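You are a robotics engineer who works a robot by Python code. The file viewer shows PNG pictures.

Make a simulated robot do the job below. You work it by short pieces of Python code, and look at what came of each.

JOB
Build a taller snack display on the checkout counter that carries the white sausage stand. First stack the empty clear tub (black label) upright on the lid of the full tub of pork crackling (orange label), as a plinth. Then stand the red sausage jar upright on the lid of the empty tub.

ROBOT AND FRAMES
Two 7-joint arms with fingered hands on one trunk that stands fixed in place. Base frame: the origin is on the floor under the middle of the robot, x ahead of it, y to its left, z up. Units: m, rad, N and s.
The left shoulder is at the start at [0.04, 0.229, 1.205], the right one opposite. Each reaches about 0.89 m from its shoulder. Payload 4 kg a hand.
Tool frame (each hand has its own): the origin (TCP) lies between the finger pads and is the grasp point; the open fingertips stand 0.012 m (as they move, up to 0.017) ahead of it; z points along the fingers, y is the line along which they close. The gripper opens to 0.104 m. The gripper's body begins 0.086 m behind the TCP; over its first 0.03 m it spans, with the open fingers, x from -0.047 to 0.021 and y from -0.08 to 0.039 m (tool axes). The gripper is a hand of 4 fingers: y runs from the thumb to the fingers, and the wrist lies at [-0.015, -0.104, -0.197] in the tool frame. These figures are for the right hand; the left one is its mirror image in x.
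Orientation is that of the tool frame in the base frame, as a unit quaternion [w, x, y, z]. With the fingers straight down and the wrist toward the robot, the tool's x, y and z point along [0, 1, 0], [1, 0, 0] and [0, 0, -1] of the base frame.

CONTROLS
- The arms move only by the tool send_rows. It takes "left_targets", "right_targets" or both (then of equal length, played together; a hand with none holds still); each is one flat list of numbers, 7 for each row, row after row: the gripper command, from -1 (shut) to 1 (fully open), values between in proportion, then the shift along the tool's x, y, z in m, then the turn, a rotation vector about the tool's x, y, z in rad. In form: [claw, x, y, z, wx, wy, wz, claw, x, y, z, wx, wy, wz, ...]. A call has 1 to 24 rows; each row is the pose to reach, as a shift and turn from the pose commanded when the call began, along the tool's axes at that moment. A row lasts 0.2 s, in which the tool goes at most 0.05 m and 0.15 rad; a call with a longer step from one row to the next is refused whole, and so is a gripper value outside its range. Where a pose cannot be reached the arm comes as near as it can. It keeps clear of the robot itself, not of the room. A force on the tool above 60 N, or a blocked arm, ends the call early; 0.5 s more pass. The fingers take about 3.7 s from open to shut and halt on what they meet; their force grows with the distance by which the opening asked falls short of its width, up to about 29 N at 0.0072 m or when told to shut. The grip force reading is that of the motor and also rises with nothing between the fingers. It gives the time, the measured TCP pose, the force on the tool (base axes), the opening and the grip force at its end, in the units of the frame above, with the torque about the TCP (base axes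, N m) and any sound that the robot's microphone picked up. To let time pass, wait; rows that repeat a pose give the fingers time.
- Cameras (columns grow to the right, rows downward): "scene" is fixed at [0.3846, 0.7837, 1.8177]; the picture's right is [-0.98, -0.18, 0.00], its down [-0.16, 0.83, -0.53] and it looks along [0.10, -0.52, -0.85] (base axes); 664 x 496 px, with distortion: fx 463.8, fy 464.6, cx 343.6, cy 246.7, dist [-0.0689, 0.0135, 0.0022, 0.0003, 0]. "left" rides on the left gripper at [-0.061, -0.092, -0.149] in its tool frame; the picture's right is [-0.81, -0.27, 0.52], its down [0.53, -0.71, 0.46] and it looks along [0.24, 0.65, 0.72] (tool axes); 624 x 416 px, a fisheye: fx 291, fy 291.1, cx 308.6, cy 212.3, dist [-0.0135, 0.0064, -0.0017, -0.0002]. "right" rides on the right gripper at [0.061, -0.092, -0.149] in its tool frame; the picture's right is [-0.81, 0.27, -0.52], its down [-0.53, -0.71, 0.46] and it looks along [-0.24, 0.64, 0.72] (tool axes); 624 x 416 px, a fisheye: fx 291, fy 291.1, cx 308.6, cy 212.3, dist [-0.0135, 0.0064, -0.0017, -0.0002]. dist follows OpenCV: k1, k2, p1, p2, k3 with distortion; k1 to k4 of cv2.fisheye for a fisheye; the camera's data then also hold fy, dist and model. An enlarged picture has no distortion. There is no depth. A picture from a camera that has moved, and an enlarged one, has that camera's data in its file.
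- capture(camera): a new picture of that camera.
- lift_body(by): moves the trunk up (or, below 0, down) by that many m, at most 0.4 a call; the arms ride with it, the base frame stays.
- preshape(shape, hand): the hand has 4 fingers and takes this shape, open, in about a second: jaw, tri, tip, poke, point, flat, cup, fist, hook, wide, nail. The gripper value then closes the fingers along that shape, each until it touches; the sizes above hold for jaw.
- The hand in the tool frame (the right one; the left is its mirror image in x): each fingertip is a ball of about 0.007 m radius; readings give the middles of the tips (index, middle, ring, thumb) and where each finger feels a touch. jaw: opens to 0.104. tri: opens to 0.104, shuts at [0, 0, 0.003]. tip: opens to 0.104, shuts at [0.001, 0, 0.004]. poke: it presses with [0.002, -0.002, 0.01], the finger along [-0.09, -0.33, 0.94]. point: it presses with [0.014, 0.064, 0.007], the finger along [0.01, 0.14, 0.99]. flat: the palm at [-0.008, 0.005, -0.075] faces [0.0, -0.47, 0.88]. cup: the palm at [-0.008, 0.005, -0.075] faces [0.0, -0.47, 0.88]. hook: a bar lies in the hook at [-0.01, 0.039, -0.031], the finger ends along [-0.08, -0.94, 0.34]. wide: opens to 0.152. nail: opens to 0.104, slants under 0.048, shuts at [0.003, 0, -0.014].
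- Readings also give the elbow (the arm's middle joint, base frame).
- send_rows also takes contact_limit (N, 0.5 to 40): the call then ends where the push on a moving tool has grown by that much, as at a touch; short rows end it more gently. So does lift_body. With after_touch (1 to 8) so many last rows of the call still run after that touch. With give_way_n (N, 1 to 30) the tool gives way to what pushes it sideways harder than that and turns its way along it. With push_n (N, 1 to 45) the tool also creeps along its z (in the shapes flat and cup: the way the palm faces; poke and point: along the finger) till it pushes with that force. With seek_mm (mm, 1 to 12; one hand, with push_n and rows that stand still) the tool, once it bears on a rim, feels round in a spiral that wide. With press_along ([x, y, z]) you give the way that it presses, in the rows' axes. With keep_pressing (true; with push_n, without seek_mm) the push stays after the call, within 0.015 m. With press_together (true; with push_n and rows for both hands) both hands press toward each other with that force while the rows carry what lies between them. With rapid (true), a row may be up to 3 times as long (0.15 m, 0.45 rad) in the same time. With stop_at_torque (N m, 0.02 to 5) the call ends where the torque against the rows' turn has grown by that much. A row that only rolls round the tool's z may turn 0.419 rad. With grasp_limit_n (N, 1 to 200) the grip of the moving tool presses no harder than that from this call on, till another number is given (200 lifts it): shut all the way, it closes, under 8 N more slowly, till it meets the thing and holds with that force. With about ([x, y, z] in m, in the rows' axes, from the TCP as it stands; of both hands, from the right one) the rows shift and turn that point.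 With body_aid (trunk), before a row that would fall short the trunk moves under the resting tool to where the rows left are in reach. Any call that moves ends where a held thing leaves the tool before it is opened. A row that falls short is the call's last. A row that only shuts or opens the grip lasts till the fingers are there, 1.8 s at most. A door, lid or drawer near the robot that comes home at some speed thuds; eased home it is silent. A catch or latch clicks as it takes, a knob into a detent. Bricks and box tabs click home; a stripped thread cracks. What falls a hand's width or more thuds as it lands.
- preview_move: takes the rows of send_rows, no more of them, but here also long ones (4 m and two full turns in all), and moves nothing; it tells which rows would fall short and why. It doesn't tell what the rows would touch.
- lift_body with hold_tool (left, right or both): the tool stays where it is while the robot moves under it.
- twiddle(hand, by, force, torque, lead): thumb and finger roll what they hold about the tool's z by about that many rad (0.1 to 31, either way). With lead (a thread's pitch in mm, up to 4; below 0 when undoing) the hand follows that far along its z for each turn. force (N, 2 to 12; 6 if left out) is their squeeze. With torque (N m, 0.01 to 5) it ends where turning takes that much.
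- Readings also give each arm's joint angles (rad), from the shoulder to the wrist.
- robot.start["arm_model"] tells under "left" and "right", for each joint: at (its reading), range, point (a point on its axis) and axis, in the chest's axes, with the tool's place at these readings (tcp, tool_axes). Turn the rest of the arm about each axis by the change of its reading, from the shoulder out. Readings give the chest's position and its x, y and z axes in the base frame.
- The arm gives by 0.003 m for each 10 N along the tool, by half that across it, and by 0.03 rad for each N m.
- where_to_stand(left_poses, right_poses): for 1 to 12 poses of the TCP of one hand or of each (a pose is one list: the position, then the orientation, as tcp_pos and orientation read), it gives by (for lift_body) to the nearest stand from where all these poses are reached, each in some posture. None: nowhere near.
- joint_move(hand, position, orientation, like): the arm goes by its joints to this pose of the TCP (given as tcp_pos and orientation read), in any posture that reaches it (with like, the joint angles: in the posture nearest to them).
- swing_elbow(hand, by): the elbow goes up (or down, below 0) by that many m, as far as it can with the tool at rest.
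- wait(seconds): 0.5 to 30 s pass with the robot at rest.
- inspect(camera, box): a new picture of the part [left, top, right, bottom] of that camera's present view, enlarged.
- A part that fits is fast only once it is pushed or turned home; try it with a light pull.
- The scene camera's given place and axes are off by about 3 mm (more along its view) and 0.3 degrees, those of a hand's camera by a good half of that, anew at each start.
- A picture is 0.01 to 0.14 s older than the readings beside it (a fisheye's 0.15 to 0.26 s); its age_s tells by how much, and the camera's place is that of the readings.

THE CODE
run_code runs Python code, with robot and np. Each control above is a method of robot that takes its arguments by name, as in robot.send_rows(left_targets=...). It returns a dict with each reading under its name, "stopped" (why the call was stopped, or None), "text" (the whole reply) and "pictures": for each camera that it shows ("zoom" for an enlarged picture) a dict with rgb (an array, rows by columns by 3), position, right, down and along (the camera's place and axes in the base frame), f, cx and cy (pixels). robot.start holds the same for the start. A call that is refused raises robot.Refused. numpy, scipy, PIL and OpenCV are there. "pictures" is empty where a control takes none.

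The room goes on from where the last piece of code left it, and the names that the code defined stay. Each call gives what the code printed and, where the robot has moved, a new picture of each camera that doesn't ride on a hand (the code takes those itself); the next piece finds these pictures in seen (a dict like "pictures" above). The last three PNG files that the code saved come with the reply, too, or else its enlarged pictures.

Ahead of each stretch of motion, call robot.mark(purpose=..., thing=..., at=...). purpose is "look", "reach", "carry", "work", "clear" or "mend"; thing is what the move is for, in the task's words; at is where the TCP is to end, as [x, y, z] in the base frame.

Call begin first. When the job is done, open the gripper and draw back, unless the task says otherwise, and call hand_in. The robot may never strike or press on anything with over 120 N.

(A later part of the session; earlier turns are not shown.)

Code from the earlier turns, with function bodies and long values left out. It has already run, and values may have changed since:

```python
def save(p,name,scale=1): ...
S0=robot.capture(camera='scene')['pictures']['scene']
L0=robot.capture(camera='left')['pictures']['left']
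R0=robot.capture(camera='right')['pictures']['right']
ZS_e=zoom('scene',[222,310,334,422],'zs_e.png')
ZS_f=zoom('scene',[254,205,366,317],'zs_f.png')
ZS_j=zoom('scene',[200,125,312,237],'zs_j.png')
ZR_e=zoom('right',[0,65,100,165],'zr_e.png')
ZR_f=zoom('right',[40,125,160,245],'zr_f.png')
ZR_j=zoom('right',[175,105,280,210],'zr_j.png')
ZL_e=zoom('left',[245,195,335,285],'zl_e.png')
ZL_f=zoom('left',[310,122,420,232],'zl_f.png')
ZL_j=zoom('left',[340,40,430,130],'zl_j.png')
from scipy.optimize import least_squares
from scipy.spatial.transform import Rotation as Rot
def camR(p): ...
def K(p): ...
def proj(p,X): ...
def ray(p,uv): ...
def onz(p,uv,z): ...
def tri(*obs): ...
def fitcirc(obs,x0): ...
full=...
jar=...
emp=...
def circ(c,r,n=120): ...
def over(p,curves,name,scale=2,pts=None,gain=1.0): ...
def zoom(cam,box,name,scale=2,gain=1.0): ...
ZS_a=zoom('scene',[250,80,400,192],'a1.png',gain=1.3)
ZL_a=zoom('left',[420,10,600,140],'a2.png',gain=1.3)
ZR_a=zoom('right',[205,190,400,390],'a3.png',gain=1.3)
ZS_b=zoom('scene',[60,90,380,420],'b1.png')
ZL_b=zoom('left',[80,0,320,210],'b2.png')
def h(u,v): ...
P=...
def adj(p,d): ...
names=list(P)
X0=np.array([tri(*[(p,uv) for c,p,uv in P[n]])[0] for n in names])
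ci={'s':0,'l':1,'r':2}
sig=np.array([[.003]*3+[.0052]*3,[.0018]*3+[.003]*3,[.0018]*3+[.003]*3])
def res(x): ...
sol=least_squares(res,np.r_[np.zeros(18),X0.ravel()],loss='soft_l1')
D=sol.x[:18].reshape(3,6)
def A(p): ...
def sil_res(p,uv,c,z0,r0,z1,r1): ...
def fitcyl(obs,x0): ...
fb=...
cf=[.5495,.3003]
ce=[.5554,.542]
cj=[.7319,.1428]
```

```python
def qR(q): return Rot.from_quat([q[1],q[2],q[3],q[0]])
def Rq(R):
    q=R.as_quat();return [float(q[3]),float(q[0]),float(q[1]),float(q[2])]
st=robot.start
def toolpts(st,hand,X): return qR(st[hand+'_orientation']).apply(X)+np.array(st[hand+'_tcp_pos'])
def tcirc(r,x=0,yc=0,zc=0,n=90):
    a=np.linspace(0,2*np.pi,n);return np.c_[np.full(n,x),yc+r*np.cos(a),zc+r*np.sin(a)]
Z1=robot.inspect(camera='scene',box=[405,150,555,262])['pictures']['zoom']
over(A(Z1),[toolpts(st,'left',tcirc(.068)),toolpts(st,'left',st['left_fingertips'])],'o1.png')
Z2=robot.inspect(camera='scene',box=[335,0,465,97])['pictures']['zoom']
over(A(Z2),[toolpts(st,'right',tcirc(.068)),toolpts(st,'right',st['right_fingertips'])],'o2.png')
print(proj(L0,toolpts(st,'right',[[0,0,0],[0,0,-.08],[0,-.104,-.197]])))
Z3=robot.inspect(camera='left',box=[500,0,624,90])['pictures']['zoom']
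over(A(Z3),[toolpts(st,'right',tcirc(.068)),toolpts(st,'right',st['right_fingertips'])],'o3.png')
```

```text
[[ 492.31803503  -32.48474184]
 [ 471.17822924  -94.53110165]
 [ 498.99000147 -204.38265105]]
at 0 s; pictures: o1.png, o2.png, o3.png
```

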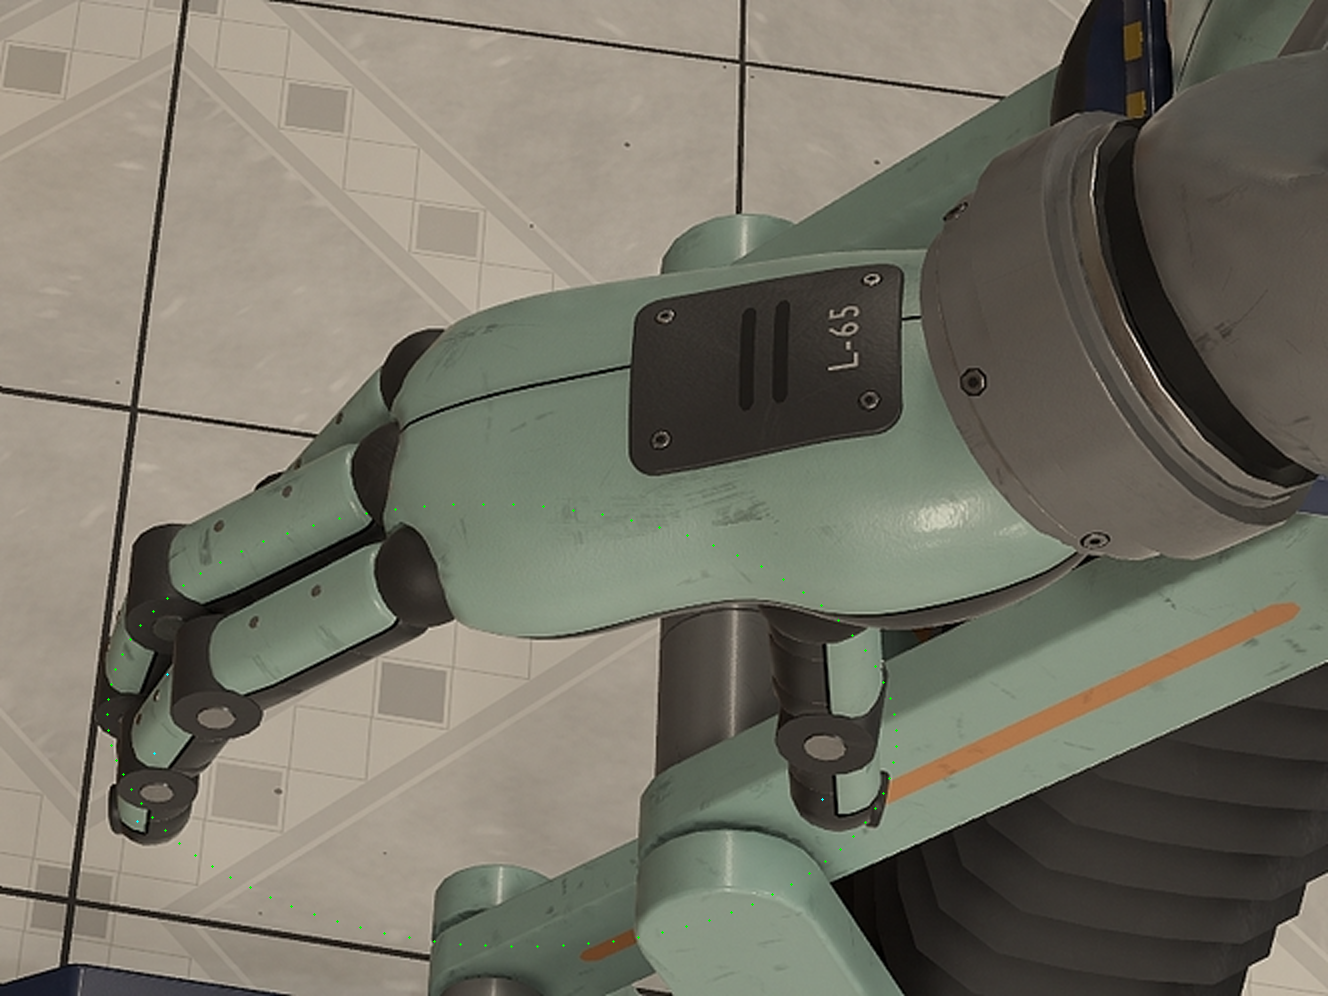

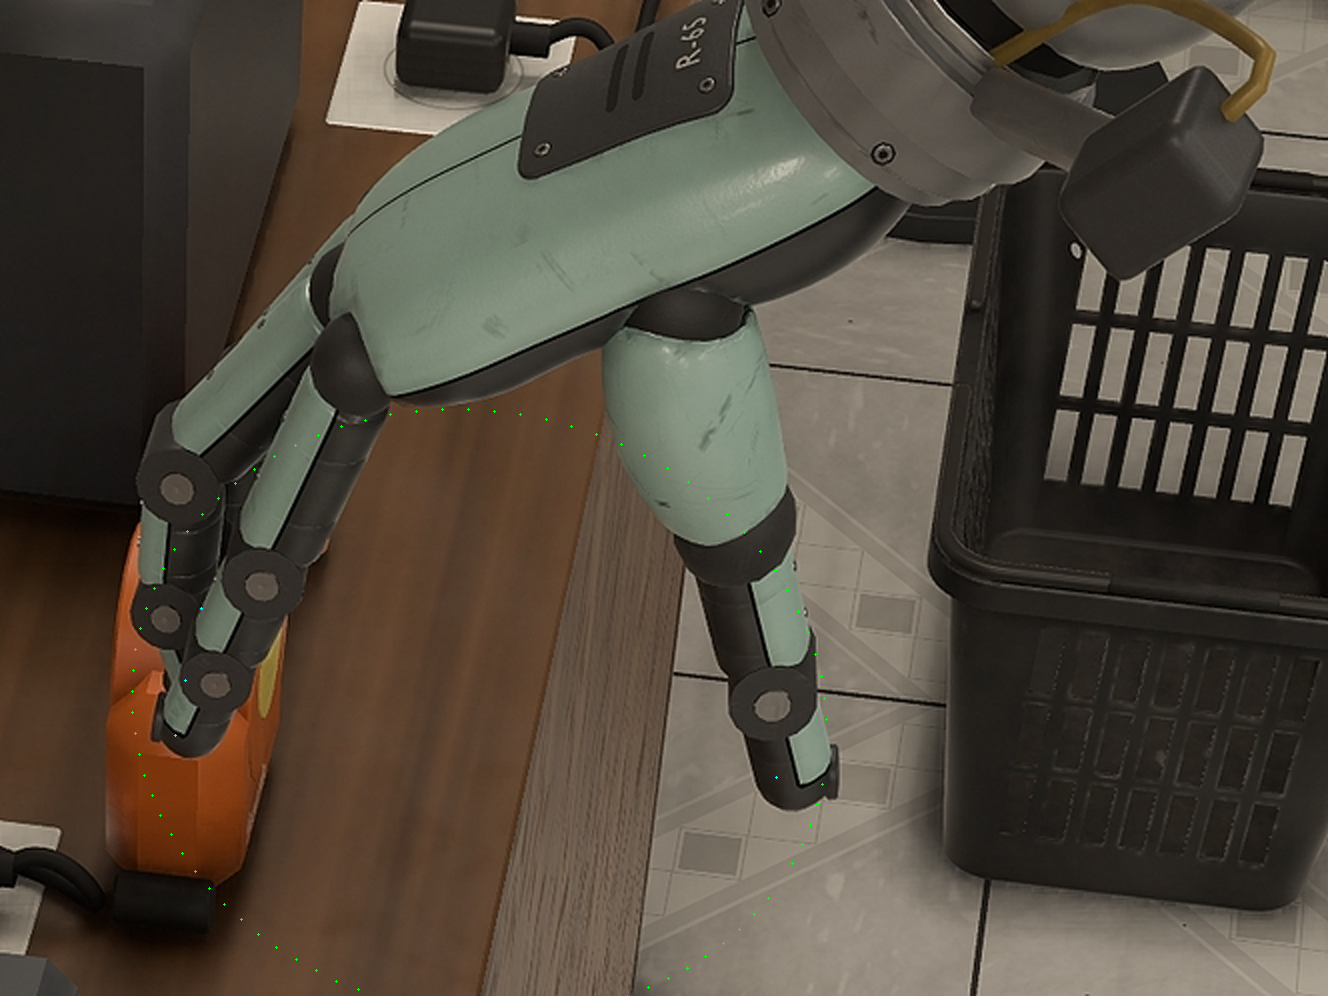

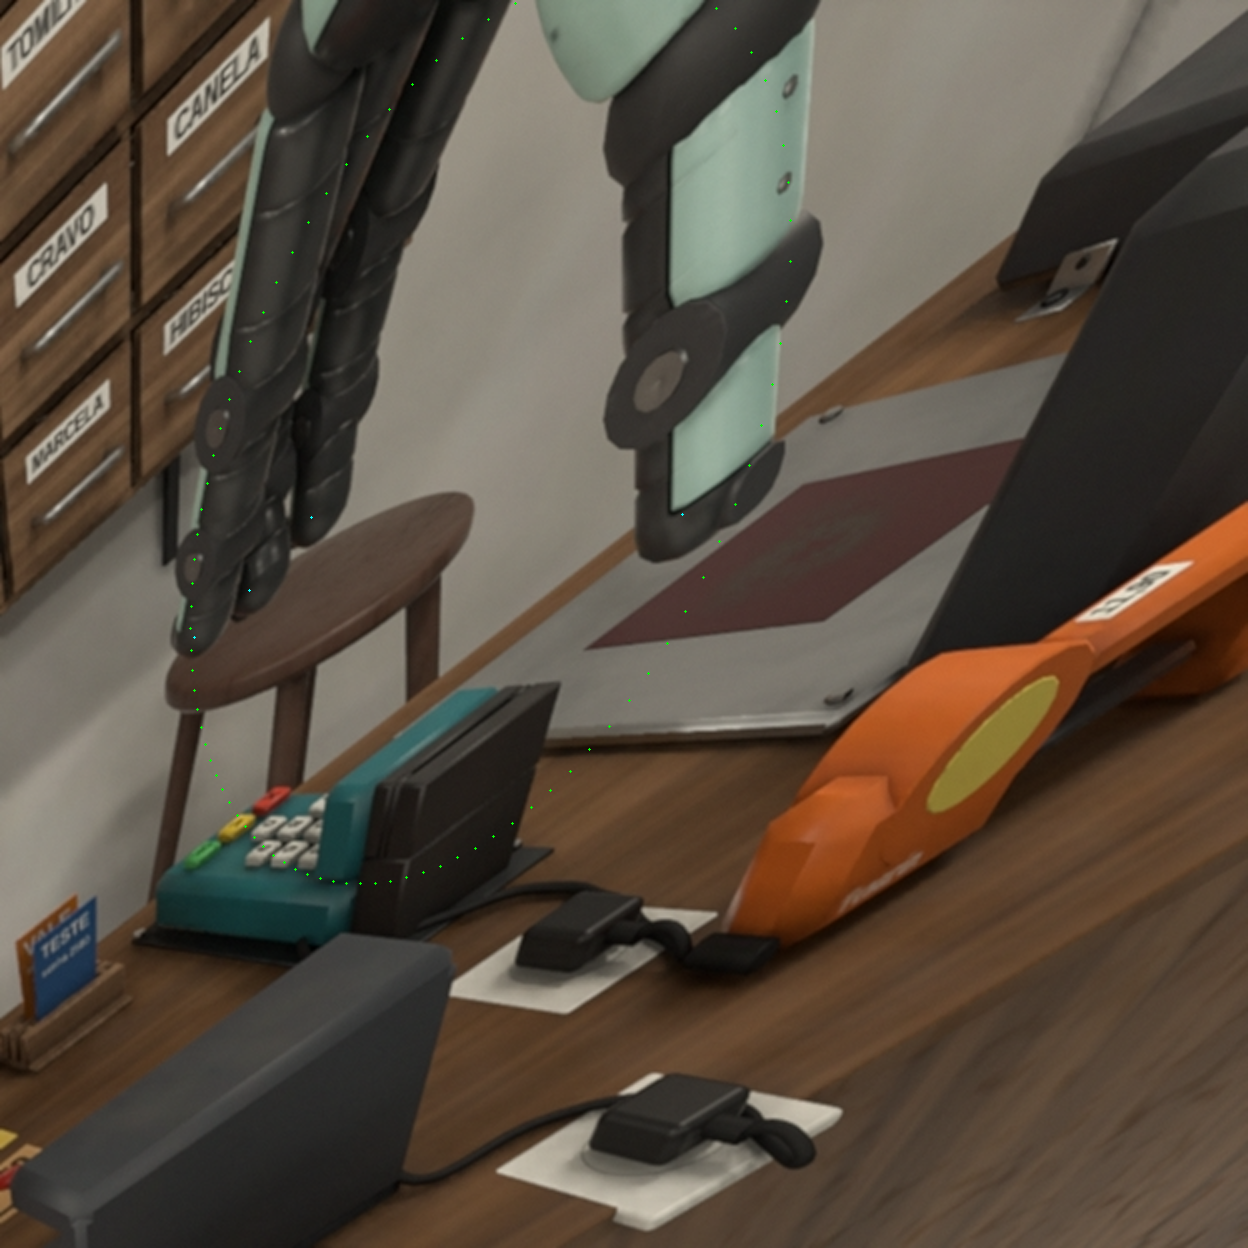

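```python
def ontool(p,uv,st,hand,x):
    R=qR(st[hand+'_orientation']);o=R.inv().apply(p['position']-np.array(st[hand+'_tcp_pos']));d=R.inv().apply(ray(p,uv)[0])
    return (o+d*(x-o[0])/d[0]).round(4)
def totool(st,hand,X): return qR(st[hand+'_orientation']).inv().apply(np.array(X)-np.array(st[hand+'_tcp_pos'])).round(4)
for n,a,b in(('iPIP',(262,586),(220,428)),('iDIP',(214,683),(193,570)),('tIP',(771,706),(660,380)),('iMCP',(345,370),(300,60))):
    X,e=tri((A(Z2),h(*a)),(A(Z3),h(*b)));print(n,totool(st,'right',X),e)
for n,a,x in(('iMCP',(348,370),.012),('tCMC',(688,315),.0),('tMCP',(735,540),0),('thenar in',(603,380),0),('thenar in2',(625,470),0),('tMCP in',(675,545),0),('palm',(450,403),.012),('palm2',(600,345),.012),('mPIP',(177,490),-.003),('mDIP',(165,618),-.004),('mMCP',(340,280),-.011)):
    print(n,ontool(A(Z2),h(*a),st,'right',x))
```

```text
iPIP [ 0.0158  0.0405 -0.0376] [0.0002, 0.0002]
iDIP [ 0.0141  0.0496 -0.0139] [0.0005, 0.0005]
tIP [ 0.0104 -0.0562 -0.0208] [0.0002, 0.0002]
iMCP [ 0.013   0.0275 -0.0803] [0.0008, 0.0008]
iMCP [ 0.012   0.0267 -0.0806]
tCMC [ 0.     -0.0319 -0.0904]
tMCP [ 0.     -0.0453 -0.0476]
thenar in [ 0.     -0.018  -0.0763]
thenar in2 [ 0.     -0.0237 -0.0592]
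tMCP in [ 0.     -0.0344 -0.0452]
palm [ 0.012   0.008  -0.0764]
palm2 [ 0.012  -0.0177 -0.0906]
mPIP [-0.003   0.06   -0.0428]
mDIP [-0.004   0.0622 -0.0144]
mMCP [-0.011   0.0319 -0.083 ]
at 0 s; pictures: none, as the robot has not moved
```

```python
from scipy.spatial.transform import Slerp
from scipy.interpolate import CubicSpline, PchipInterpolator
def side(hand,yaw,pitch=0,roll=0):
    # fingers along yaw, pitched down; index side up
    if hand=='left': R=np.array([[0,0,-1],[0,1,0],[1,0,0]]).T
    else: R=np.array([[0,0,1],[0,-1,0],[1,0,0]]).T
    return Rot.from_euler('ZYX',[yaw,pitch,roll],degrees=True)*Rot.from_matrix(R)
cmd={hd:(np.array(st[hd+'_tcp_pos']),qR(st[hd+'_orientation'])) for hd in('left','right')}
def rows(hand,poses,claw):
    p0,R0_=cmd[hand];out=[]
    cl=np.broadcast_to(claw,(len(poses),))
    for (p,R),c in zip(poses,cl):
        out+=[float(c)]+[float(v) for v in R0_.inv().apply(np.array(p)-p0)]+[float(v) for v in (R0_.inv()*R).as_rotvec()]
    return out
def bez(P,t):
    P=[np.array(p,float) for p in P]
    while len(P)>1:P=[a*(1-t)+b*t for a,b in zip(P[:-1],P[1:])]
    return P[0]
def ease(n,a=.25):
    t=np.linspace(0,1,400);v=np.minimum(1,np.minimum(t/a,(1-t)/a))+.08;s=np.cumsum(v);s=(s-s[0])/(s[-1]-s[0])
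    return np.interp(np.arange(1,n+1)/n,t,s)
def path(hand,ctrl,R1,n,frm=None):
    p0,R0_=frm or cmd[hand];sl=Slerp([0,1],Rot.concatenate([R0_,R1]))
    tt=np.linspace(0,1,300);C=np.array([bez([p0]+list(ctrl),t) for t in tt]);L=np.r_[0,np.cumsum(np.linalg.norm(np.diff(C,axis=0),axis=1))]+tt*1e-9
    return [(bez([p0]+list(ctrl),np.interp(s*L[-1],L,tt)),sl(min(s,1))) for s in ease(n)]
def steps(hand,poses):
    ps=[cmd[hand]]+poses
    return max(np.linalg.norm(a[0]-b[0]) for a,b in zip(ps[:-1],ps[1:])),max((a[1].inv()*b[1]).magnitude() for a,b in zip(ps[:-1],ps[1:]))
AM=robot.start['arm_model']
def fk(hand,q,s):
    m=AM[hand];R=np.eye(3);t=np.zeros(3);pts=[]
    for i in range(7):
        p=np.array(m['point'][i]);pts.append(R@p+t)
        Ri=Rot.from_rotvec(np.array(m['axis'][i])*(q[i]-m['at'][i])).as_matrix()
        t=R@(p-Ri@p)+t;R=R@Ri
    C=np.array(s['chest axes']).T;c=np.array(s['chest position'])
    return C@(R@np.array(m['tcp'])+t)+c,Rot.from_matrix(C@R@np.array(m['tool_axes']).T),np.array(pts)@C.T+c
for hd in('left','right'):
    p,R,pts=fk(hd,st[hd+'_joint angles'],st);print(p.round(4),R.as_matrix().round(3),pts[3].round(3))
Rg=side('left',-15);zg=Rg.apply([0,0,1])
pre=np.array(ce+[.957])-.12*zg
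pp=path('left',[[.33,.50,1.17],pre-.06*zg+[0,0,.02],pre],Rg,22)
print(pre,steps('left',pp))
r=robot.preview_move(left_targets=rows('left',pp,1));print(r)
```

```text
[0.265  0.3543 1.232 ] [[-0.002  1.     0.014]
 [ 1.     0.002 -0.005]
 [-0.005  0.014 -1.   ]] [-0.097  0.525  1.32 ]
[0.4361 0.0253 1.2639] [[ 0.001  1.     0.013]
 [ 1.    -0.001 -0.003]
 [-0.003  0.013 -1.   ]] [ 0.316 -0.3    1.402]
[0.4394889  0.57305829 0.957     ] (np.float64(0.023753138251283633), 0.11520405874401272)
{'stopped': None, 'text': 'every row is in reach\nleft fingertips at the last pose, as now bent (base frame): [[0.457, 0.628, 0.963], [0.458, 0.629, 0.946], [0.454, 0.631, 0.929], [0.425, 0.516, 0.958]]', 'every row is in reach': '', 'left fingertips at the last pose, as now bent (base frame)': [[0.457, 0.628, 0.963], [0.458, 0.629, 0.946], [0.454, 0.631, 0.929], [0.425, 0.516, 0.958]], 'pictures': {}}
at 0 s; pictures: scene
```

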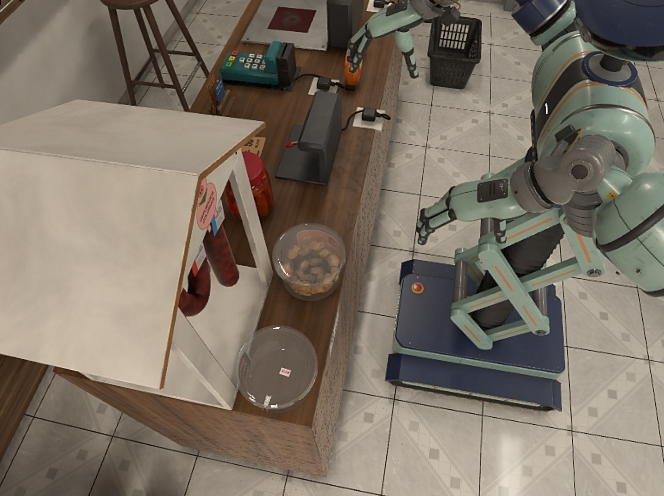

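```python
def seqL(y0,y1):
    Rg=side('left',y0);zg=Rg.apply([0,0,1]);Rp=side('left',y1);zp=Rp.apply([0,0,1])
    c=np.array(ce+[.955]);f=np.array(cf+[1.055]);pre=c-.11*zg
    pp=path('left',[[.33,.50,1.17],pre-.06*zg+[0,0,.02],pre],Rg,12)
    return pp+[(c-.02*zg,Rg),(c-.025*zg+[0,0,.12],Rg),(f-.02*zp+[0,0,.03],Rp),(f-.02*zp,Rp),(f-.11*zp,Rp),(f-.2*zp+[0,.05,0],Rp)]
for y0,y1 in((-15,-40),(0,-30),(-20,-45),(-10,-35)):
    print(y0,y1,robot.preview_move(left_targets=rows('left',seqL(y0,y1),1))['text'])
def seqR(y0,y1,pt):
    Rg=side('right',y0,pt);zg=Rg.apply([0,0,1]);Rp=side('right',y1,pt);zp=Rp.apply([0,0,1])
    c=np.array(cj+[.985]);f=np.array(cf+[1.185]);pre=c-.10*zg
    pp=path('right',[pre-.06*zg+[0,0,.04],pre],Rg,12)
    return pp+[(c,Rg),(c+[-.02,0,.15],Rg),(f+[0,0,.03],Rp),(f,Rp),(f-.11*zp,Rp),(f-.2*zp,Rp)]
for a in((30,45,20),(30,60,20),(30,45,30),(30,45,10)):
    print(a,robot.preview_move(right_targets=rows('right',seqR(*a),1))['text'])
def simik(hand,poses,s):
    q=np.array(s[hand+'_joint angles']);p0,R0_,_=fk(hand,q,s);off=np.array(s[hand+'_tcp_pos'])-p0
    lo,hi=np.array(AM[hand]['range']).T
    for p,R in poses:
        qq=q.copy()
        def f(x):
            a,b,_=fk(hand,x,s);return np.r_[(a+off-p)*100,(R.inv()*b).as_rotvec()*30,(x-qq)*.3]
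        q=least_squares(f,np.clip(q,lo+1e-4,hi-1e-4),bounds=(lo,hi)).x
        pts=fk(hand,q,s)[2];print(q.round(2),'el',pts[3].round(2),'wr',pts[5].round(2))
simik('left',seqL(-15,-40),st);print();simik('right',seqR(30,45,20),st)
```

```text
-15 -40 every row is in reach
left fingertips at the last pose, as now bent (base frame): [[0.435, 0.522, 1.062], [0.436, 0.522, 1.045], [0.434, 0.525, 1.028], [0.359, 0.433, 1.056]]
0 -30 left hand would fall short: row 10, 11, 12, 13, 14, 15, 16, 17, 18 (row 10: joint 2, 3 at its end (1 is at the shoulder); short by 0.023 m and 0.105 rad; another posture of the arm reaches the last pose; with body_aid the robot looks for a place from which the rows are in reach)
left fingertips at the last pose, as now bent (base frame): [[0.407, 0.499, 1.062], [0.408, 0.5, 1.045], [0.405, 0.502, 1.028], [0.347, 0.398, 1.056]]
-20 -45 left hand would fall short: row 11, 12, 13, 14, 15, 16, 17 (row 11: joint 3 at its end (1 is at the shoulder); short by 0.008 m and 0.035 rad; another posture of the arm reaches the last pose; with body_aid the robot looks for a place from which the rows are in reach)
left fingertips at the last pose, as now bent (base frame): [[0.45, 0.531, 1.062], [0.452, 0.531, 1.045], [0.45, 0.534, 1.028], [0.367, 0.449, 1.056]]
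-10 -35 every row is in reach
left fingertips at the last pose, as now bent (base frame): [[0.42, 0.511, 1.062], [0.422, 0.511, 1.045], [0.419, 0.514, 1.028], [0.352, 0.416, 1.056]]
(30, 45, 20) every row is in reach
right fingertips at the last pose, as now bent (base frame): [[0.458, 0.129, 1.258], [0.456, 0.125, 1.242], [0.449, 0.118, 1.227], [0.374, 0.209, 1.252]]
(30, 60, 20) every row is in reach
right fingertips at the last pose, as now bent (base frame): [[0.506, 0.112, 1.258], [0.504, 0.107, 1.242], [0.499, 0.099, 1.227], [0.403, 0.168, 1.252]]
(30, 45, 30) every row is in reach
right fingertips at the last pose, as now bent (base frame): [[0.469, 0.14, 1.289], [0.465, 0.134, 1.273], [0.456, 0.125, 1.261], [0.384, 0.22, 1.284]]
(30, 45, 10) every row is in reach
right fingertips at the last pose, as now bent (base frame): [[0.452, 0.122, 1.225], [0.451, 0.12, 1.208], [0.446, 0.115, 1.192], [0.368, 0.203, 1.219]]
[ 1.09  2.14 -0.34  2.42  2.04 -1.27  0.61] el [-0.1   0.52  1.31] wr [0.16 0.38 1.42]
[ 1.2   2.2  -0.54  2.42  2.   -1.17  0.59] el [-0.13  0.52  1.3 ] wr [0.15 0.41 1.4 ]
[ 1.31  2.28 -0.8   2.41  1.95 -0.99  0.57] el [-0.15  0.51  1.28] wr [0.15 0.45 1.37]
[ 1.39  2.34 -1.07  2.39  1.88 -0.77  0.58] el [-0.17  0.5   1.26] wr [0.14 0.49 1.32]
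[ 1.44  2.37 -1.31  2.36  1.81 -0.55  0.61] el [-0.18  0.49  1.24] wr [0.13 0.52 1.27]
[ 1.46  2.36 -1.53  2.31  1.74 -0.31  0.68] el [-0.18  0.49  1.23] wr [0.13 0.54 1.21]
[ 1.34  2.29 -1.69  2.25  1.82  0.05  0.67] el [-0.16  0.51  1.25] wr [0.14 0.55 1.15]
[ 1.41  2.19 -1.91  2.17  1.87  0.29  0.69] el [-0.14  0.53  1.22] wr [0.15 0.55 1.08]
[ 1.51  2.07 -2.14  2.07  1.9   0.53  0.77] el [-0.1   0.54  1.2 ] wr [0.16 0.55 1.03]
[ 1.59  1.92 -2.34  1.99  1.96  0.78  0.87] el [-0.06  0.56  1.18] wr [0.19 0.54 0.98]
[ 1.62  1.78 -2.46  1.94  2.05  0.96  0.95] el [-0.01  0.57  1.18] wr [0.21 0.53 0.95]
[ 1.63  1.71 -2.5   1.92  2.1   1.04  0.98] el [0.01 0.57 1.18] wr [0.22 0.52 0.94]
[ 1.6   1.43 -2.46  1.8   2.32  1.12  0.96] el [0.11 0.57 1.18] wr [0.3  0.5  0.94]
[ 1.71  1.72 -2.14  2.04  2.54  0.82  0.52] el [0.02 0.57 1.19] wr [0.3  0.5  1.06]
[ 1.67  1.49 -2.16  2.32  2.5   0.9   0.46] el [0.1  0.57 1.19] wr [0.3  0.36 1.07]
[ 1.6   1.44 -2.19  2.28  2.39  0.95  0.55] el [0.11 0.57 1.19] wr [0.3  0.36 1.04]
[ 1.56  1.77 -2.18  2.34  2.15  0.74  0.67] el [-0.    0.57  1.19] wr [0.23 0.42 1.04]
[ 1.32  2.06 -1.99  2.18  1.52  0.6   1.36] el [-0.1   0.55  1.23] wr [0.16 0.52 1.04]

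[ 2.16  0.3  -1.45  1.83 -1.61  1.68 -1.59] el [ 0.32 -0.3   1.4 ] wr [0.33 0.01 1.45]
[ 2.13  0.32 -1.47  1.87 -1.68  1.64 -1.48] el [ 0.32 -0.31  1.39] wr [0.34 0.01 1.43]
[ 2.08  0.33 -1.5   1.93 -1.8   1.59 -1.32] el [ 0.33 -0.31  1.37] wr [0.34 0.   1.4 ]
[ 2.02  0.34 -1.55  1.98 -1.96  1.56 -1.12] el [ 0.34 -0.31  1.35] wr [0.35 0.   1.36]
[ 1.94  0.33 -1.6   2.   -2.13  1.55 -0.91] el [ 0.35 -0.31  1.33] wr [0.35 0.   1.32]
[ 1.86  0.31 -1.65  2.   -2.31  1.56 -0.72] el [ 0.36 -0.3   1.3 ] wr [0.36 0.01 1.28]
[ 1.78  0.27 -1.69  1.97 -2.48  1.58 -0.53] el [ 0.37 -0.29  1.27] wr [0.37 0.02 1.23]
[ 1.69  0.23 -1.74  1.91 -2.64  1.6  -0.36] el [ 0.38 -0.28  1.24] wr [0.38 0.04 1.19]
[ 1.6   0.17 -1.77  1.81 -2.78  1.62 -0.19] el [ 0.38 -0.26  1.21] wr [0.39 0.05 1.15]
[ 1.54  0.1  -1.82  1.7  -2.86  1.63 -0.04] el [ 0.39 -0.24  1.19] wr [0.4  0.07 1.11]
[ 1.55  0.04 -1.89  1.62 -2.86  1.62  0.1 ] el [ 0.39 -0.22  1.19] wr [0.41 0.08 1.09]
[ 1.54  0.02 -1.92  1.58 -2.86  1.61  0.16] el [ 0.38 -0.21  1.19] wr [0.42 0.09 1.08]
[ 1.44 -0.2  -1.94  1.01 -2.86  1.3   0.09] el [ 0.37 -0.13  1.15] wr [0.5  0.14 1.04]
[ 1.7  -0.12 -1.78  1.26 -2.69  1.45 -0.07] el [ 0.38 -0.16  1.24] wr [0.48 0.14 1.19]
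[ 1.85 -0.36 -1.6   1.37 -2.58  1.58 -0.13] el [ 0.34 -0.08  1.29] wr [0.32 0.24 1.27]
[ 1.8  -0.37 -1.65  1.38 -2.62  1.58 -0.09] el [ 0.34 -0.08  1.27] wr [0.32 0.24 1.24]
[ 1.88 -0.2  -1.55  1.82 -2.53  1.85 -0.02] el [ 0.36 -0.13  1.31] wr [0.25 0.17 1.28]
[ 1.99 -0.09 -1.46  2.1  -2.36  2.01  0.09] el [ 0.35 -0.17  1.35] wr [0.19 0.11 1.31]
at 0 s; pictures: scene
```

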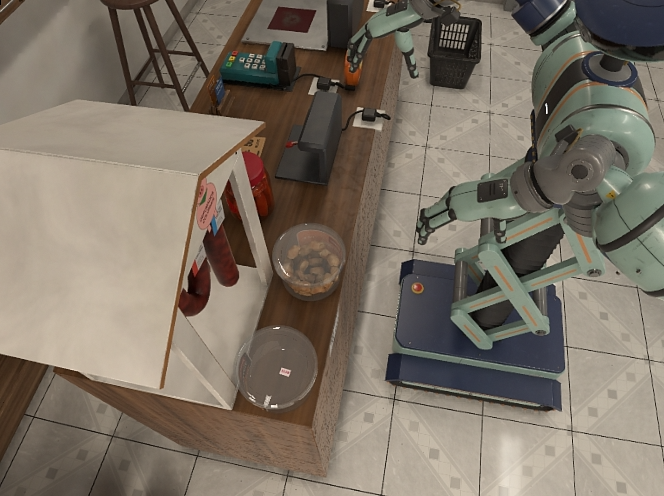

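```python
def iks(hand,pose,s,n=40,seed=0):
    q=np.array(s[hand+'_joint angles']);p0,_,_=fk(hand,q,s);off=np.array(s[hand+'_tcp_pos'])-p0
    lo,hi=np.array(AM[hand]['range']).T;rng=np.random.default_rng(seed);out=[]
    for i in range(n):
        def f(x):
            a,b,_=fk(hand,x,s);return np.r_[(a+off-pose[0])*100,(pose[1].inv()*b).as_rotvec()*30]
        r=least_squares(f,rng.uniform(lo,hi),bounds=(lo,hi),max_nfev=40)
        if r.cost<1e-3:out.append((min((r.x-lo).min(),(hi-r.x).min()),r.x))
    out.sort(key=lambda a:-a[0]);return out
sq=seqL(-12,-37)
o=iks('left',sq[11],st)
q0=np.array(st['left_joint angles'])
for m,q in o:print(round(m,2),q.round(2),fk('left',q,st)[2][3].round(2),np.linalg.norm(q-q0).round(2))
```

```text
0.55 [ 0.92  1.64 -1.88  1.96 -0.94 -1.19 -2.17] [0.04 0.57 1.2 ] 4.45
0.55 [ 0.76  1.64 -1.73  1.96 -0.93 -1.2  -2.16] [0.04 0.57 1.2 ] 4.39
0.55 [ 0.55  1.64 -1.53  1.96 -0.93 -1.22 -2.15] [0.05 0.57 1.2 ] 4.34
0.55 [-0.48  0.44  0.58  1.96 -0.14 -0.19  2.32] [-0.08  0.39  0.92] 3.87
0.55 [-0.27  0.19  0.76  1.96  0.9  -0.36  1.04] [-0.03  0.31  0.88] 3.02
0.55 [-0.37  0.3   0.68  1.96  0.63 -0.25  1.41] [-0.05  0.35  0.89] 3.19
0.55 [-0.24  1.67 -0.8   1.96 -0.9  -1.28 -2.1 ] [0.06 0.57 1.21] 4.29
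0.54 [-0.22  0.14  0.81  1.96  0.97 -0.42  0.92] [-0.01  0.3   0.87] 2.99
0.34 [ 1.3   1.66 -2.22  1.96  2.19  1.17  0.95] [0.03 0.57 1.19] 3.25
0.29 [ 0.15 -0.11  1.15  1.96  1.04 -0.83  0.47] [0.1  0.22 0.87] 3.05
0.24 [-0.39  0.32  0.66  1.96 -2.62  0.23 -1.59] [-0.06  0.36  0.9 ] 5.95
0.19 [ 0.57 -0.21  1.54  1.96  0.92 -1.22  0.18] [0.23 0.19 0.92] 3.26
0.16 [ 1.49  1.68 -2.4   1.96  2.18  1.14  0.93] [0.02 0.57 1.18] 3.36
0.15 [-0.41  0.34  0.65  1.96 -2.71  0.21 -1.48] [-0.06  0.36  0.9 ] 5.98
0.14 [-0.52  0.5   0.55  1.96  2.72  0.21 -0.5 ] [-0.08  0.41  0.94] 3.16
0.04 [-0.51  0.48  0.57  1.96  2.83  0.2  -0.62] [-0.08  0.4   0.93] 3.23
0.02 [-1.13  1.31  0.36  1.96 -1.01 -0.98 -2.33] [-0.02  0.56  1.15] 4.91
0.01 [ 1.67  0.43  2.55  1.96 -0.05 -1.88 -1.04] [0.35 0.39 1.21] 4.35
at 0 s; pictures: none, as the robot has not moved
```

```python
def seqL2(y0,y1,mid,dz,n=18):
    Rg=side('left',y0);zg=Rg.apply([0,0,1]);Rp=side('left',y1);zp=Rp.apply([0,0,1])
    c=np.array(ce+[.955]);f=np.array(cf+[1.055]);pre=c-.10*zg
    pp=path('left',[mid,pre-.04*zg+[0,0,.02],pre],Rg,n)
    return pp+[(c-.02*zg-[0,0,dz],Rg),(c-.025*zg+[0,0,.12],Rg),(f-.02*zp+[0,0,.03],Rp),(f-.02*zp-[0,0,dz],Rp),(f-.11*zp,Rp)]
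for mid in([.33,.50,1.17],[.36,.44,1.12],[.42,.45,1.2],[.33,.42,1.08]):
  for y0 in(-15,-10):
    for dz in (0,.04):
        print(mid,y0,dz,robot.preview_move(left_targets=rows('left',seqL2(y0,y0-25,mid,dz),1))['text'].split('\n')[0][:170])
```

```text
[0.33, 0.5, 1.17] -15 0 every row is in reach
[0.33, 0.5, 1.17] -15 0.04 every row is in reach
[0.33, 0.5, 1.17] -10 0 left hand would fall short: row 16, 17, 18, 19, 20, 21, 22, 23 (row 16: joint 2, 3 at its end (1 is at the shoulder); short by 0.015 m and 0.07 rad; another posture of th
[0.33, 0.5, 1.17] -10 0.04 left hand would fall short: row 16, 17, 18, 19, 20, 21, 22, 23 (row 16: joint 2, 3 at its end (1 is at the shoulder); short by 0.015 m and 0.07 rad; another posture of th
[0.36, 0.44, 1.12] -15 0 left hand would fall short: row 16, 17, 18, 19, 20, 21, 22, 23 (row 16: joint 2, 3 at its end (1 is at the shoulder); short by 0.004 m and 0.017 rad; another posture of t
[0.36, 0.44, 1.12] -15 0.04 left hand would fall short: row 16, 17, 18, 19, 20, 21, 22, 23 (row 16: joint 2, 3 at its end (1 is at the shoulder); short by 0.004 m and 0.017 rad; another posture of t
[0.36, 0.44, 1.12] -10 0 left hand would fall short: row 16, 17, 18, 19, 20, 21, 22, 23 (row 16: joint 2, 3 at its end (1 is at the shoulder); short by 0.018 m and 0.087 rad; another posture of t
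[0.36, 0.44, 1.12] -10 0.04 left hand would fall short: row 16, 17, 18, 19, 20, 21, 22, 23 (row 16: joint 2, 3 at its end (1 is at the shoulder); short by 0.018 m and 0.087 rad; another posture of t
[0.42, 0.45, 1.2] -15 0 left hand would fall short: row 16, 17, 18, 19, 20, 21, 22, 23 (row 16: joint 2, 3 at its end (1 is at the shoulder); short by 0.003 m and 0.017 rad; another posture of t
[0.42, 0.45, 1.2] -15 0.04 left hand would fall short: row 16, 17, 18, 19, 20, 21, 22, 23 (row 16: joint 2, 3 at its end (1 is at the shoulder); short by 0.003 m and 0.017 rad; another posture of t
[0.42, 0.45, 1.2] -10 0 left hand would fall short: row 16, 17, 18, 19, 20, 21, 22, 23 (row 16: joint 2, 3 at its end (1 is at the shoulder); short by 0.017 m and 0.087 rad; another posture of t
[0.42, 0.45, 1.2] -10 0.04 left hand would fall short: row 16, 17, 18, 19, 20, 21, 22, 23 (row 16: joint 2, 3 at its end (1 is at the shoulder); short by 0.017 m and 0.087 rad; another posture of t
[0.33, 0.42, 1.08] -15 0 left hand would fall short: row 16, 17, 18, 19, 20, 21, 22, 23 (row 16: joint 2, 3 at its end (1 is at the shoulder); short by 0.005 m and 0.017 rad; another posture of t
[0.33, 0.42, 1.08] -15 0.04 left hand would fall short: row 16, 17, 18, 19, 20, 21, 22, 23 (row 16: joint 2, 3 at its end (1 is at the shoulder); short by 0.005 m and 0.017 rad; another posture of t
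[0.33, 0.42, 1.08] -10 0 left hand would fall short: row 5, 6, 7, 8 (row 5: joint 4 at its end (1 is at the shoulder); short by 0.019 m and 0.087 rad; another posture of the arm reaches the last 
[0.33, 0.42, 1.08] -10 0.04 left hand would fall short: row 5, 6, 7, 8 (row 5: joint 4 at its end (1 is at the shoulder); short by 0.019 m and 0.087 rad; another posture of the arm reaches the last
at 0 s; pictures: scene
```

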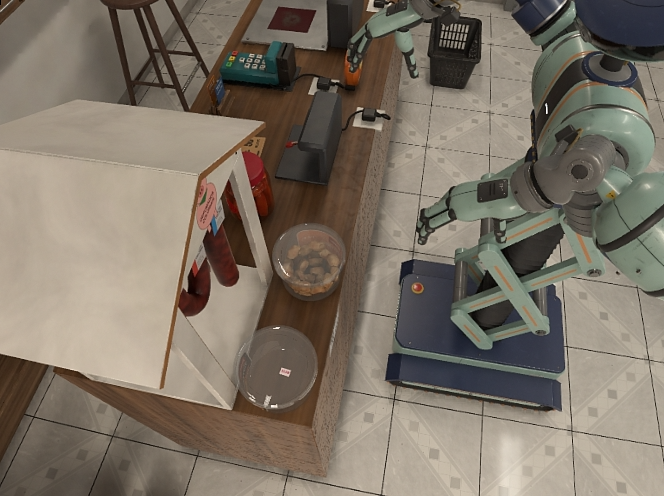

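```python
def iknear(hand,pose,s,like):
    q=np.array(s[hand+'_joint angles']);p0,_,_=fk(hand,q,s);off=np.array(s[hand+'_tcp_pos'])-p0
    lo,hi=np.array(AM[hand]['range']).T
    def f(x):
        a,b,_=fk(hand,x,s);return np.r_[(a+off-pose[0])*100,(pose[1].inv()*b).as_rotvec()*30,(x-like)*.1]
    return least_squares(f,np.clip(like,lo+1e-3,hi-1e-3),bounds=(lo,hi)).x
Rg=side('left',-15);zg=Rg.apply([0,0,1]);pre=np.array(ce+[.965])-.125*zg
for like in([-0.22,0.14,0.81,1.96,0.97,-0.42,0.92],[0.8,1.64,-1.75,1.96,2.2,1.2,0.97],[0.3,1.64,-1.25,1.96,2.2,1.2,0.97]):
    q1=iknear('left',(pre,Rg),st,np.array(like));print(q1.round(2))
    for t in np.linspace(0,1,11):
        p,R,pts=fk('left',q0+(q1-q0)*t,st);print('  ',p.round(3),R.apply([0,0,1]).round(2),pts[3].round(2),pts[5].round(2))
    s2=dict(st);s2['left_joint angles']=q1;s2['left_tcp_pos']=pre
    simik('left',seqL(-15,-40)[12:],s2)
```

```text
[-0.29  0.22  0.82  1.96  1.11 -0.42  0.88]
   [0.265 0.354 1.232] [ 0.01 -0.   -1.  ] [-0.1   0.52  1.32] [0.16 0.37 1.43]
   [0.318 0.322 1.243] [ 0.11 -0.1  -0.99] [-0.04  0.55  1.3 ] [0.19 0.37 1.42]
   [0.363 0.29  1.255] [ 0.2  -0.26 -0.95] [0.02 0.57 1.27] [0.23 0.38 1.41]
   [0.401 0.267 1.267] [ 0.26 -0.44 -0.86] [0.07 0.57 1.22] [0.26 0.39 1.39]
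   [0.435 0.261 1.279] [ 0.32 -0.62 -0.72] [0.1  0.57 1.16] [0.29 0.41 1.36]
   [0.466 0.277 1.282] [ 0.38 -0.75 -0.53] [0.11 0.55 1.1 ] [0.31 0.43 1.32]
   [0.494 0.316 1.268] [ 0.47 -0.82 -0.33] [0.11 0.52 1.04] [0.32 0.46 1.26]
   [0.513 0.374 1.231] [ 0.59 -0.79 -0.14] [0.09 0.48 0.98] [0.32 0.49 1.2 ]
   [0.513 0.443 1.166] [ 0.73 -0.68 -0.01] [0.06 0.44 0.93] [0.3  0.51 1.12]
   [0.485 0.514 1.076] [ 0.87 -0.49  0.04] [0.01 0.39 0.9 ] [0.26 0.52 1.04]
   [0.42  0.574 0.97 ] [ 0.97 -0.26 -0.  ] [-0.04  0.33  0.88] [0.2  0.52 0.95]
[ 0.01  0.15  0.71  1.8   0.86 -0.44  0.88] el [0.07 0.3  0.87] wr [0.3  0.5  0.94]
[ 0.18  0.18  0.79  2.04  0.6  -0.81  1.13] el [0.12 0.31 0.88] wr [0.3  0.5  1.06]
[ 0.06  0.03  0.46  2.32  0.66 -0.94  1.14] el [0.09 0.25 0.86] wr [0.3  0.36 1.07]
[-0.    0.02  0.45  2.28  0.71 -0.84  1.07] el [0.07 0.25 0.86] wr [0.3  0.36 1.04]
[-0.18  0.12  0.67  2.35  1.02 -0.84  1.02] el [0.   0.29 0.87] wr [0.23 0.42 1.04]
[-0.26  0.23  1.02  2.19  1.47 -0.96  0.79] el [-0.03  0.33  0.88] wr [0.16 0.53 1.04]
[ 0.79  1.7  -1.76  1.96  2.12  1.14  1.07]
   [0.265 0.354 1.232] [ 0.01 -0.   -1.  ] [-0.1   0.52  1.32] [0.16 0.37 1.43]
   [0.312 0.336 1.225] [ 0.08 -0.26 -0.96] [-0.08  0.53  1.31] [0.19 0.4  1.4 ]
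   [0.357 0.328 1.22 ] [ 0.15 -0.49 -0.86] [-0.07  0.54  1.31] [0.22 0.43 1.37]
   [0.4   0.333 1.212] [ 0.25 -0.65 -0.71] [-0.05  0.55  1.3 ] [0.25 0.45 1.33]
   [0.438 0.351 1.197] [ 0.36 -0.76 -0.55] [-0.04  0.56  1.29] [0.27 0.47 1.28]
   [0.469 0.38  1.173] [ 0.48 -0.78 -0.39] [-0.02  0.56  1.28] [0.28 0.49 1.22]
   [0.489 0.417 1.14 ] [ 0.61 -0.75 -0.25] [-0.01  0.57  1.26] [0.28 0.5  1.17]
   [0.495 0.459 1.098] [ 0.74 -0.66 -0.15] [-0.    0.57  1.25] [0.28 0.51 1.11]
   [0.485 0.501 1.053] [ 0.84 -0.53 -0.08] [0.01 0.57 1.24] [0.26 0.52 1.05]
   [0.459 0.54  1.008] [ 0.92 -0.4  -0.03] [0.02 0.57 1.23] [0.24 0.52 1.  ]
   [0.42  0.574 0.97 ] [ 0.97 -0.26 -0.  ] [0.03 0.57 1.21] [0.2  0.52 0.95]
[ 0.89  1.48 -1.68  1.8   2.29  1.05  0.89] el [0.09 0.57 1.16] wr [0.3  0.5  0.94]
[ 0.99  1.7  -1.5   2.04  2.52  0.88  0.64] el [0.03 0.57 1.22] wr [0.3  0.5  1.06]
[ 1.03  1.5  -1.49  2.32  2.52  0.87  0.4 ] el [0.09 0.57 1.18] wr [0.3  0.36 1.07]
[ 0.98  1.46 -1.53  2.28  2.41  0.9   0.47] el [0.1  0.57 1.17] wr [0.3  0.36 1.04]
[ 0.93  1.73 -1.62  2.34  2.13  0.85  0.76] el [0.02 0.57 1.22] wr [0.23 0.42 1.04]
[ 0.81  2.   -1.68  2.18  1.63  0.85  1.36] el [-0.04  0.56  1.28] wr [0.16 0.53 1.04]
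[ 0.27  1.71 -1.3   1.96  2.15  1.21  1.11]
   [0.265 0.354 1.232] [ 0.01 -0.   -1.  ] [-0.1   0.52  1.32] [0.16 0.37 1.43]
   [0.314 0.331 1.225] [ 0.07 -0.25 -0.97] [-0.08  0.53  1.32] [0.2  0.39 1.4 ]
   [0.361 0.318 1.219] [ 0.13 -0.47 -0.87] [-0.06  0.54  1.32] [0.23 0.42 1.37]
   [0.406 0.318 1.21 ] [ 0.21 -0.65 -0.73] [-0.04  0.55  1.31] [0.26 0.44 1.33]
   [0.446 0.332 1.195] [ 0.32 -0.76 -0.57] [-0.02  0.55  1.31] [0.28 0.46 1.28]
   [0.478 0.36  1.171] [ 0.44 -0.79 -0.41] [-0.    0.56  1.3 ] [0.3  0.48 1.23]
   [0.5   0.398 1.137] [ 0.58 -0.76 -0.28] [0.01 0.56 1.28] [0.3  0.49 1.17]
   [0.506 0.442 1.096] [ 0.71 -0.68 -0.17] [0.02 0.57 1.27] [0.29 0.5  1.11]
   [0.494 0.489 1.051] [ 0.83 -0.55 -0.09] [0.03 0.57 1.26] [0.27 0.51 1.06]
   [0.465 0.535 1.007] [ 0.91 -0.41 -0.04] [0.04 0.57 1.24] [0.24 0.52 1.  ]
   [0.42  0.574 0.97 ] [ 0.97 -0.26 -0.  ] [0.04 0.57 1.22] [0.2  0.52 0.95]
[ 0.43  1.47 -1.19  1.8   2.27  1.02  0.85] el [0.08 0.57 1.15] wr [0.3  0.5  0.94]
[ 0.51  1.72 -1.07  2.04  2.51  0.92  0.72] el [0.04 0.57 1.23] wr [0.3  0.5  1.06]
[ 0.6   1.49 -1.05  2.32  2.53  0.85  0.37] el [0.08 0.57 1.17] wr [0.3  0.36 1.07]
[ 0.55  1.45 -1.08  2.28  2.42  0.86  0.42] el [0.09 0.57 1.16] wr [0.3  0.36 1.04]
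[ 0.5   1.74 -1.23  2.34  2.12  0.91  0.82] el [0.03 0.57 1.24] wr [0.23 0.42 1.04]
[ 0.41  2.   -1.41  2.18  1.69  1.03  1.38] el [-0.    0.55  1.31] wr [0.16 0.53 1.04]
at 0 s; pictures: none, as the robot has not moved
```

```python
def show(r,hand):
    print('stopped',r['stopped'],'t',r.get('time_s'))
    for l in r['text'].split('\n'):
        other='right' if hand=='left' else 'left'
        if not l.startswith(other):print(l)
Rg=side('left',-15);zg=Rg.apply([0,0,1]);pre=np.array(ce+[.965])-.16*zg
q1=iknear('left',(pre,Rg),st,np.array([-0.25,0.18,0.85,1.96,1.1,-0.45,0.88]))
print(q1.round(2),np.array([fk('left',q0+(q1-q0)*t,st)[0] for t in np.linspace(.5,1,11)]).round(3))
robot.mark(purpose='reach',thing='empty clear tub (black label)',at=[float(v) for v in pre])
r=robot.joint_move(hand='left',position=[float(v) for v in pre],orientation=Rq(Rg),like=[float(v) for v in q1])
show(r,'left')
cmd['left']=(pre,Rg)
if r['stopped'] is None:
    r=robot.preshape(shape='wide',hand='left');show(r,'left')
st1=r
L1=robot.capture(camera='left')['pictures']['left']
over(L1,[circ(ce+[1.002],.076),circ(ce+[.904],.065),circ(cf+[1.002],.076)],'o1.png')
Z1=robot.inspect(camera='scene',box=[225,295,455,467])['pictures']['zoom']
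over(A(Z1),[toolpts(r,'left',tcirc(.068,zc=.01)),toolpts(r,'left',r['left_fingertips'])],'o2.png')
```

```text
[-0.36  0.21  0.89  1.98  1.27 -0.44  0.77] [[0.453 0.27  1.278]
 [0.467 0.287 1.274]
 [0.479 0.31  1.265]
 [0.49  0.338 1.249]
 [0.496 0.371 1.227]
 [0.498 0.407 1.198]
 [0.493 0.444 1.162]
 [0.481 0.482 1.12 ]
 [0.46  0.519 1.073]
 [0.428 0.553 1.022]
 [0.386 0.583 0.97 ]]
stopped None t 5.3
time_s: 5.3
left_tcp_pos: [0.3747, 0.6001, 0.9667]
left_orientation: [0.701, 0.079, 0.707, -0.051]
left_force: [-27.9, 12.2, 8.6]
left_ft_torque: [1.0, 0.8, 1.9]
left_gripper_width: 0.0991
left_grasp_force: 0.1
left_shape: jaw
left_fingertips: [[-0.0056, 0.0584, 0.0032], [0.0118, 0.0595, 0.0041], [0.0349, 0.0578, 0.0006], [-0.0002, -0.0588, 0.0024]]
left_touch: [-, -, [0.04, 0.0613, 0.0057], -]
left_joint angles: [-0.86, 0.782, 0.538, 1.944, 2.004, 0.433, 0.496]
left_elbow: [-0.1199, 0.483, 1.0339]
trunk travel left (down, up): [-0.411, 0.096]
chest position: [-0.0248, 0.0005, 1.2045]
chest axes: [[0.9998, 0.0017, 0.0206], [-0.0016, 1.0, -0.0007], [-0.0206, 0.0007, 0.9998]]
stopped None t 6.3
time_s: 6.3
left_tcp_pos: [0.4085, 0.5912, 0.9593]
left_orientation: [0.695, 0.086, 0.71, -0.074]
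left_force: [-7.5, 5.8, 2.8]
left_ft_torque: [0.4, 0.19, 0.7]
left_gripper_width: 0.15
left_grasp_force: 0.0
left_shape: wide
left_fingertips: [[-0.0054, 0.082, -0.0137], [0.0107, 0.083, -0.0125], [0.0257, 0.0938, -0.0233], [0.0, -0.0831, -0.0141]]
left_touch: [-, [0.0165, 0.0841, -0.0174], [0.0263, 0.0913, -0.0193], -]
left_joint angles: [-0.853, 0.763, 0.555, 1.95, 1.958, 0.377, 0.55]
left_elbow: [-0.1243, 0.4813, 1.0297]
trunk travel left (down, up): [-0.411, 0.096]
chest position: [0.0142, 0.001, 1.2039]
chest axes: [[0.9999, -0.0015, -0.0123], [0.0015, 1.0, -0.0004], [0.0123, 0.0004, 0.9999]]
at 7 s; pictures: scene, o1.png, o2.png
```

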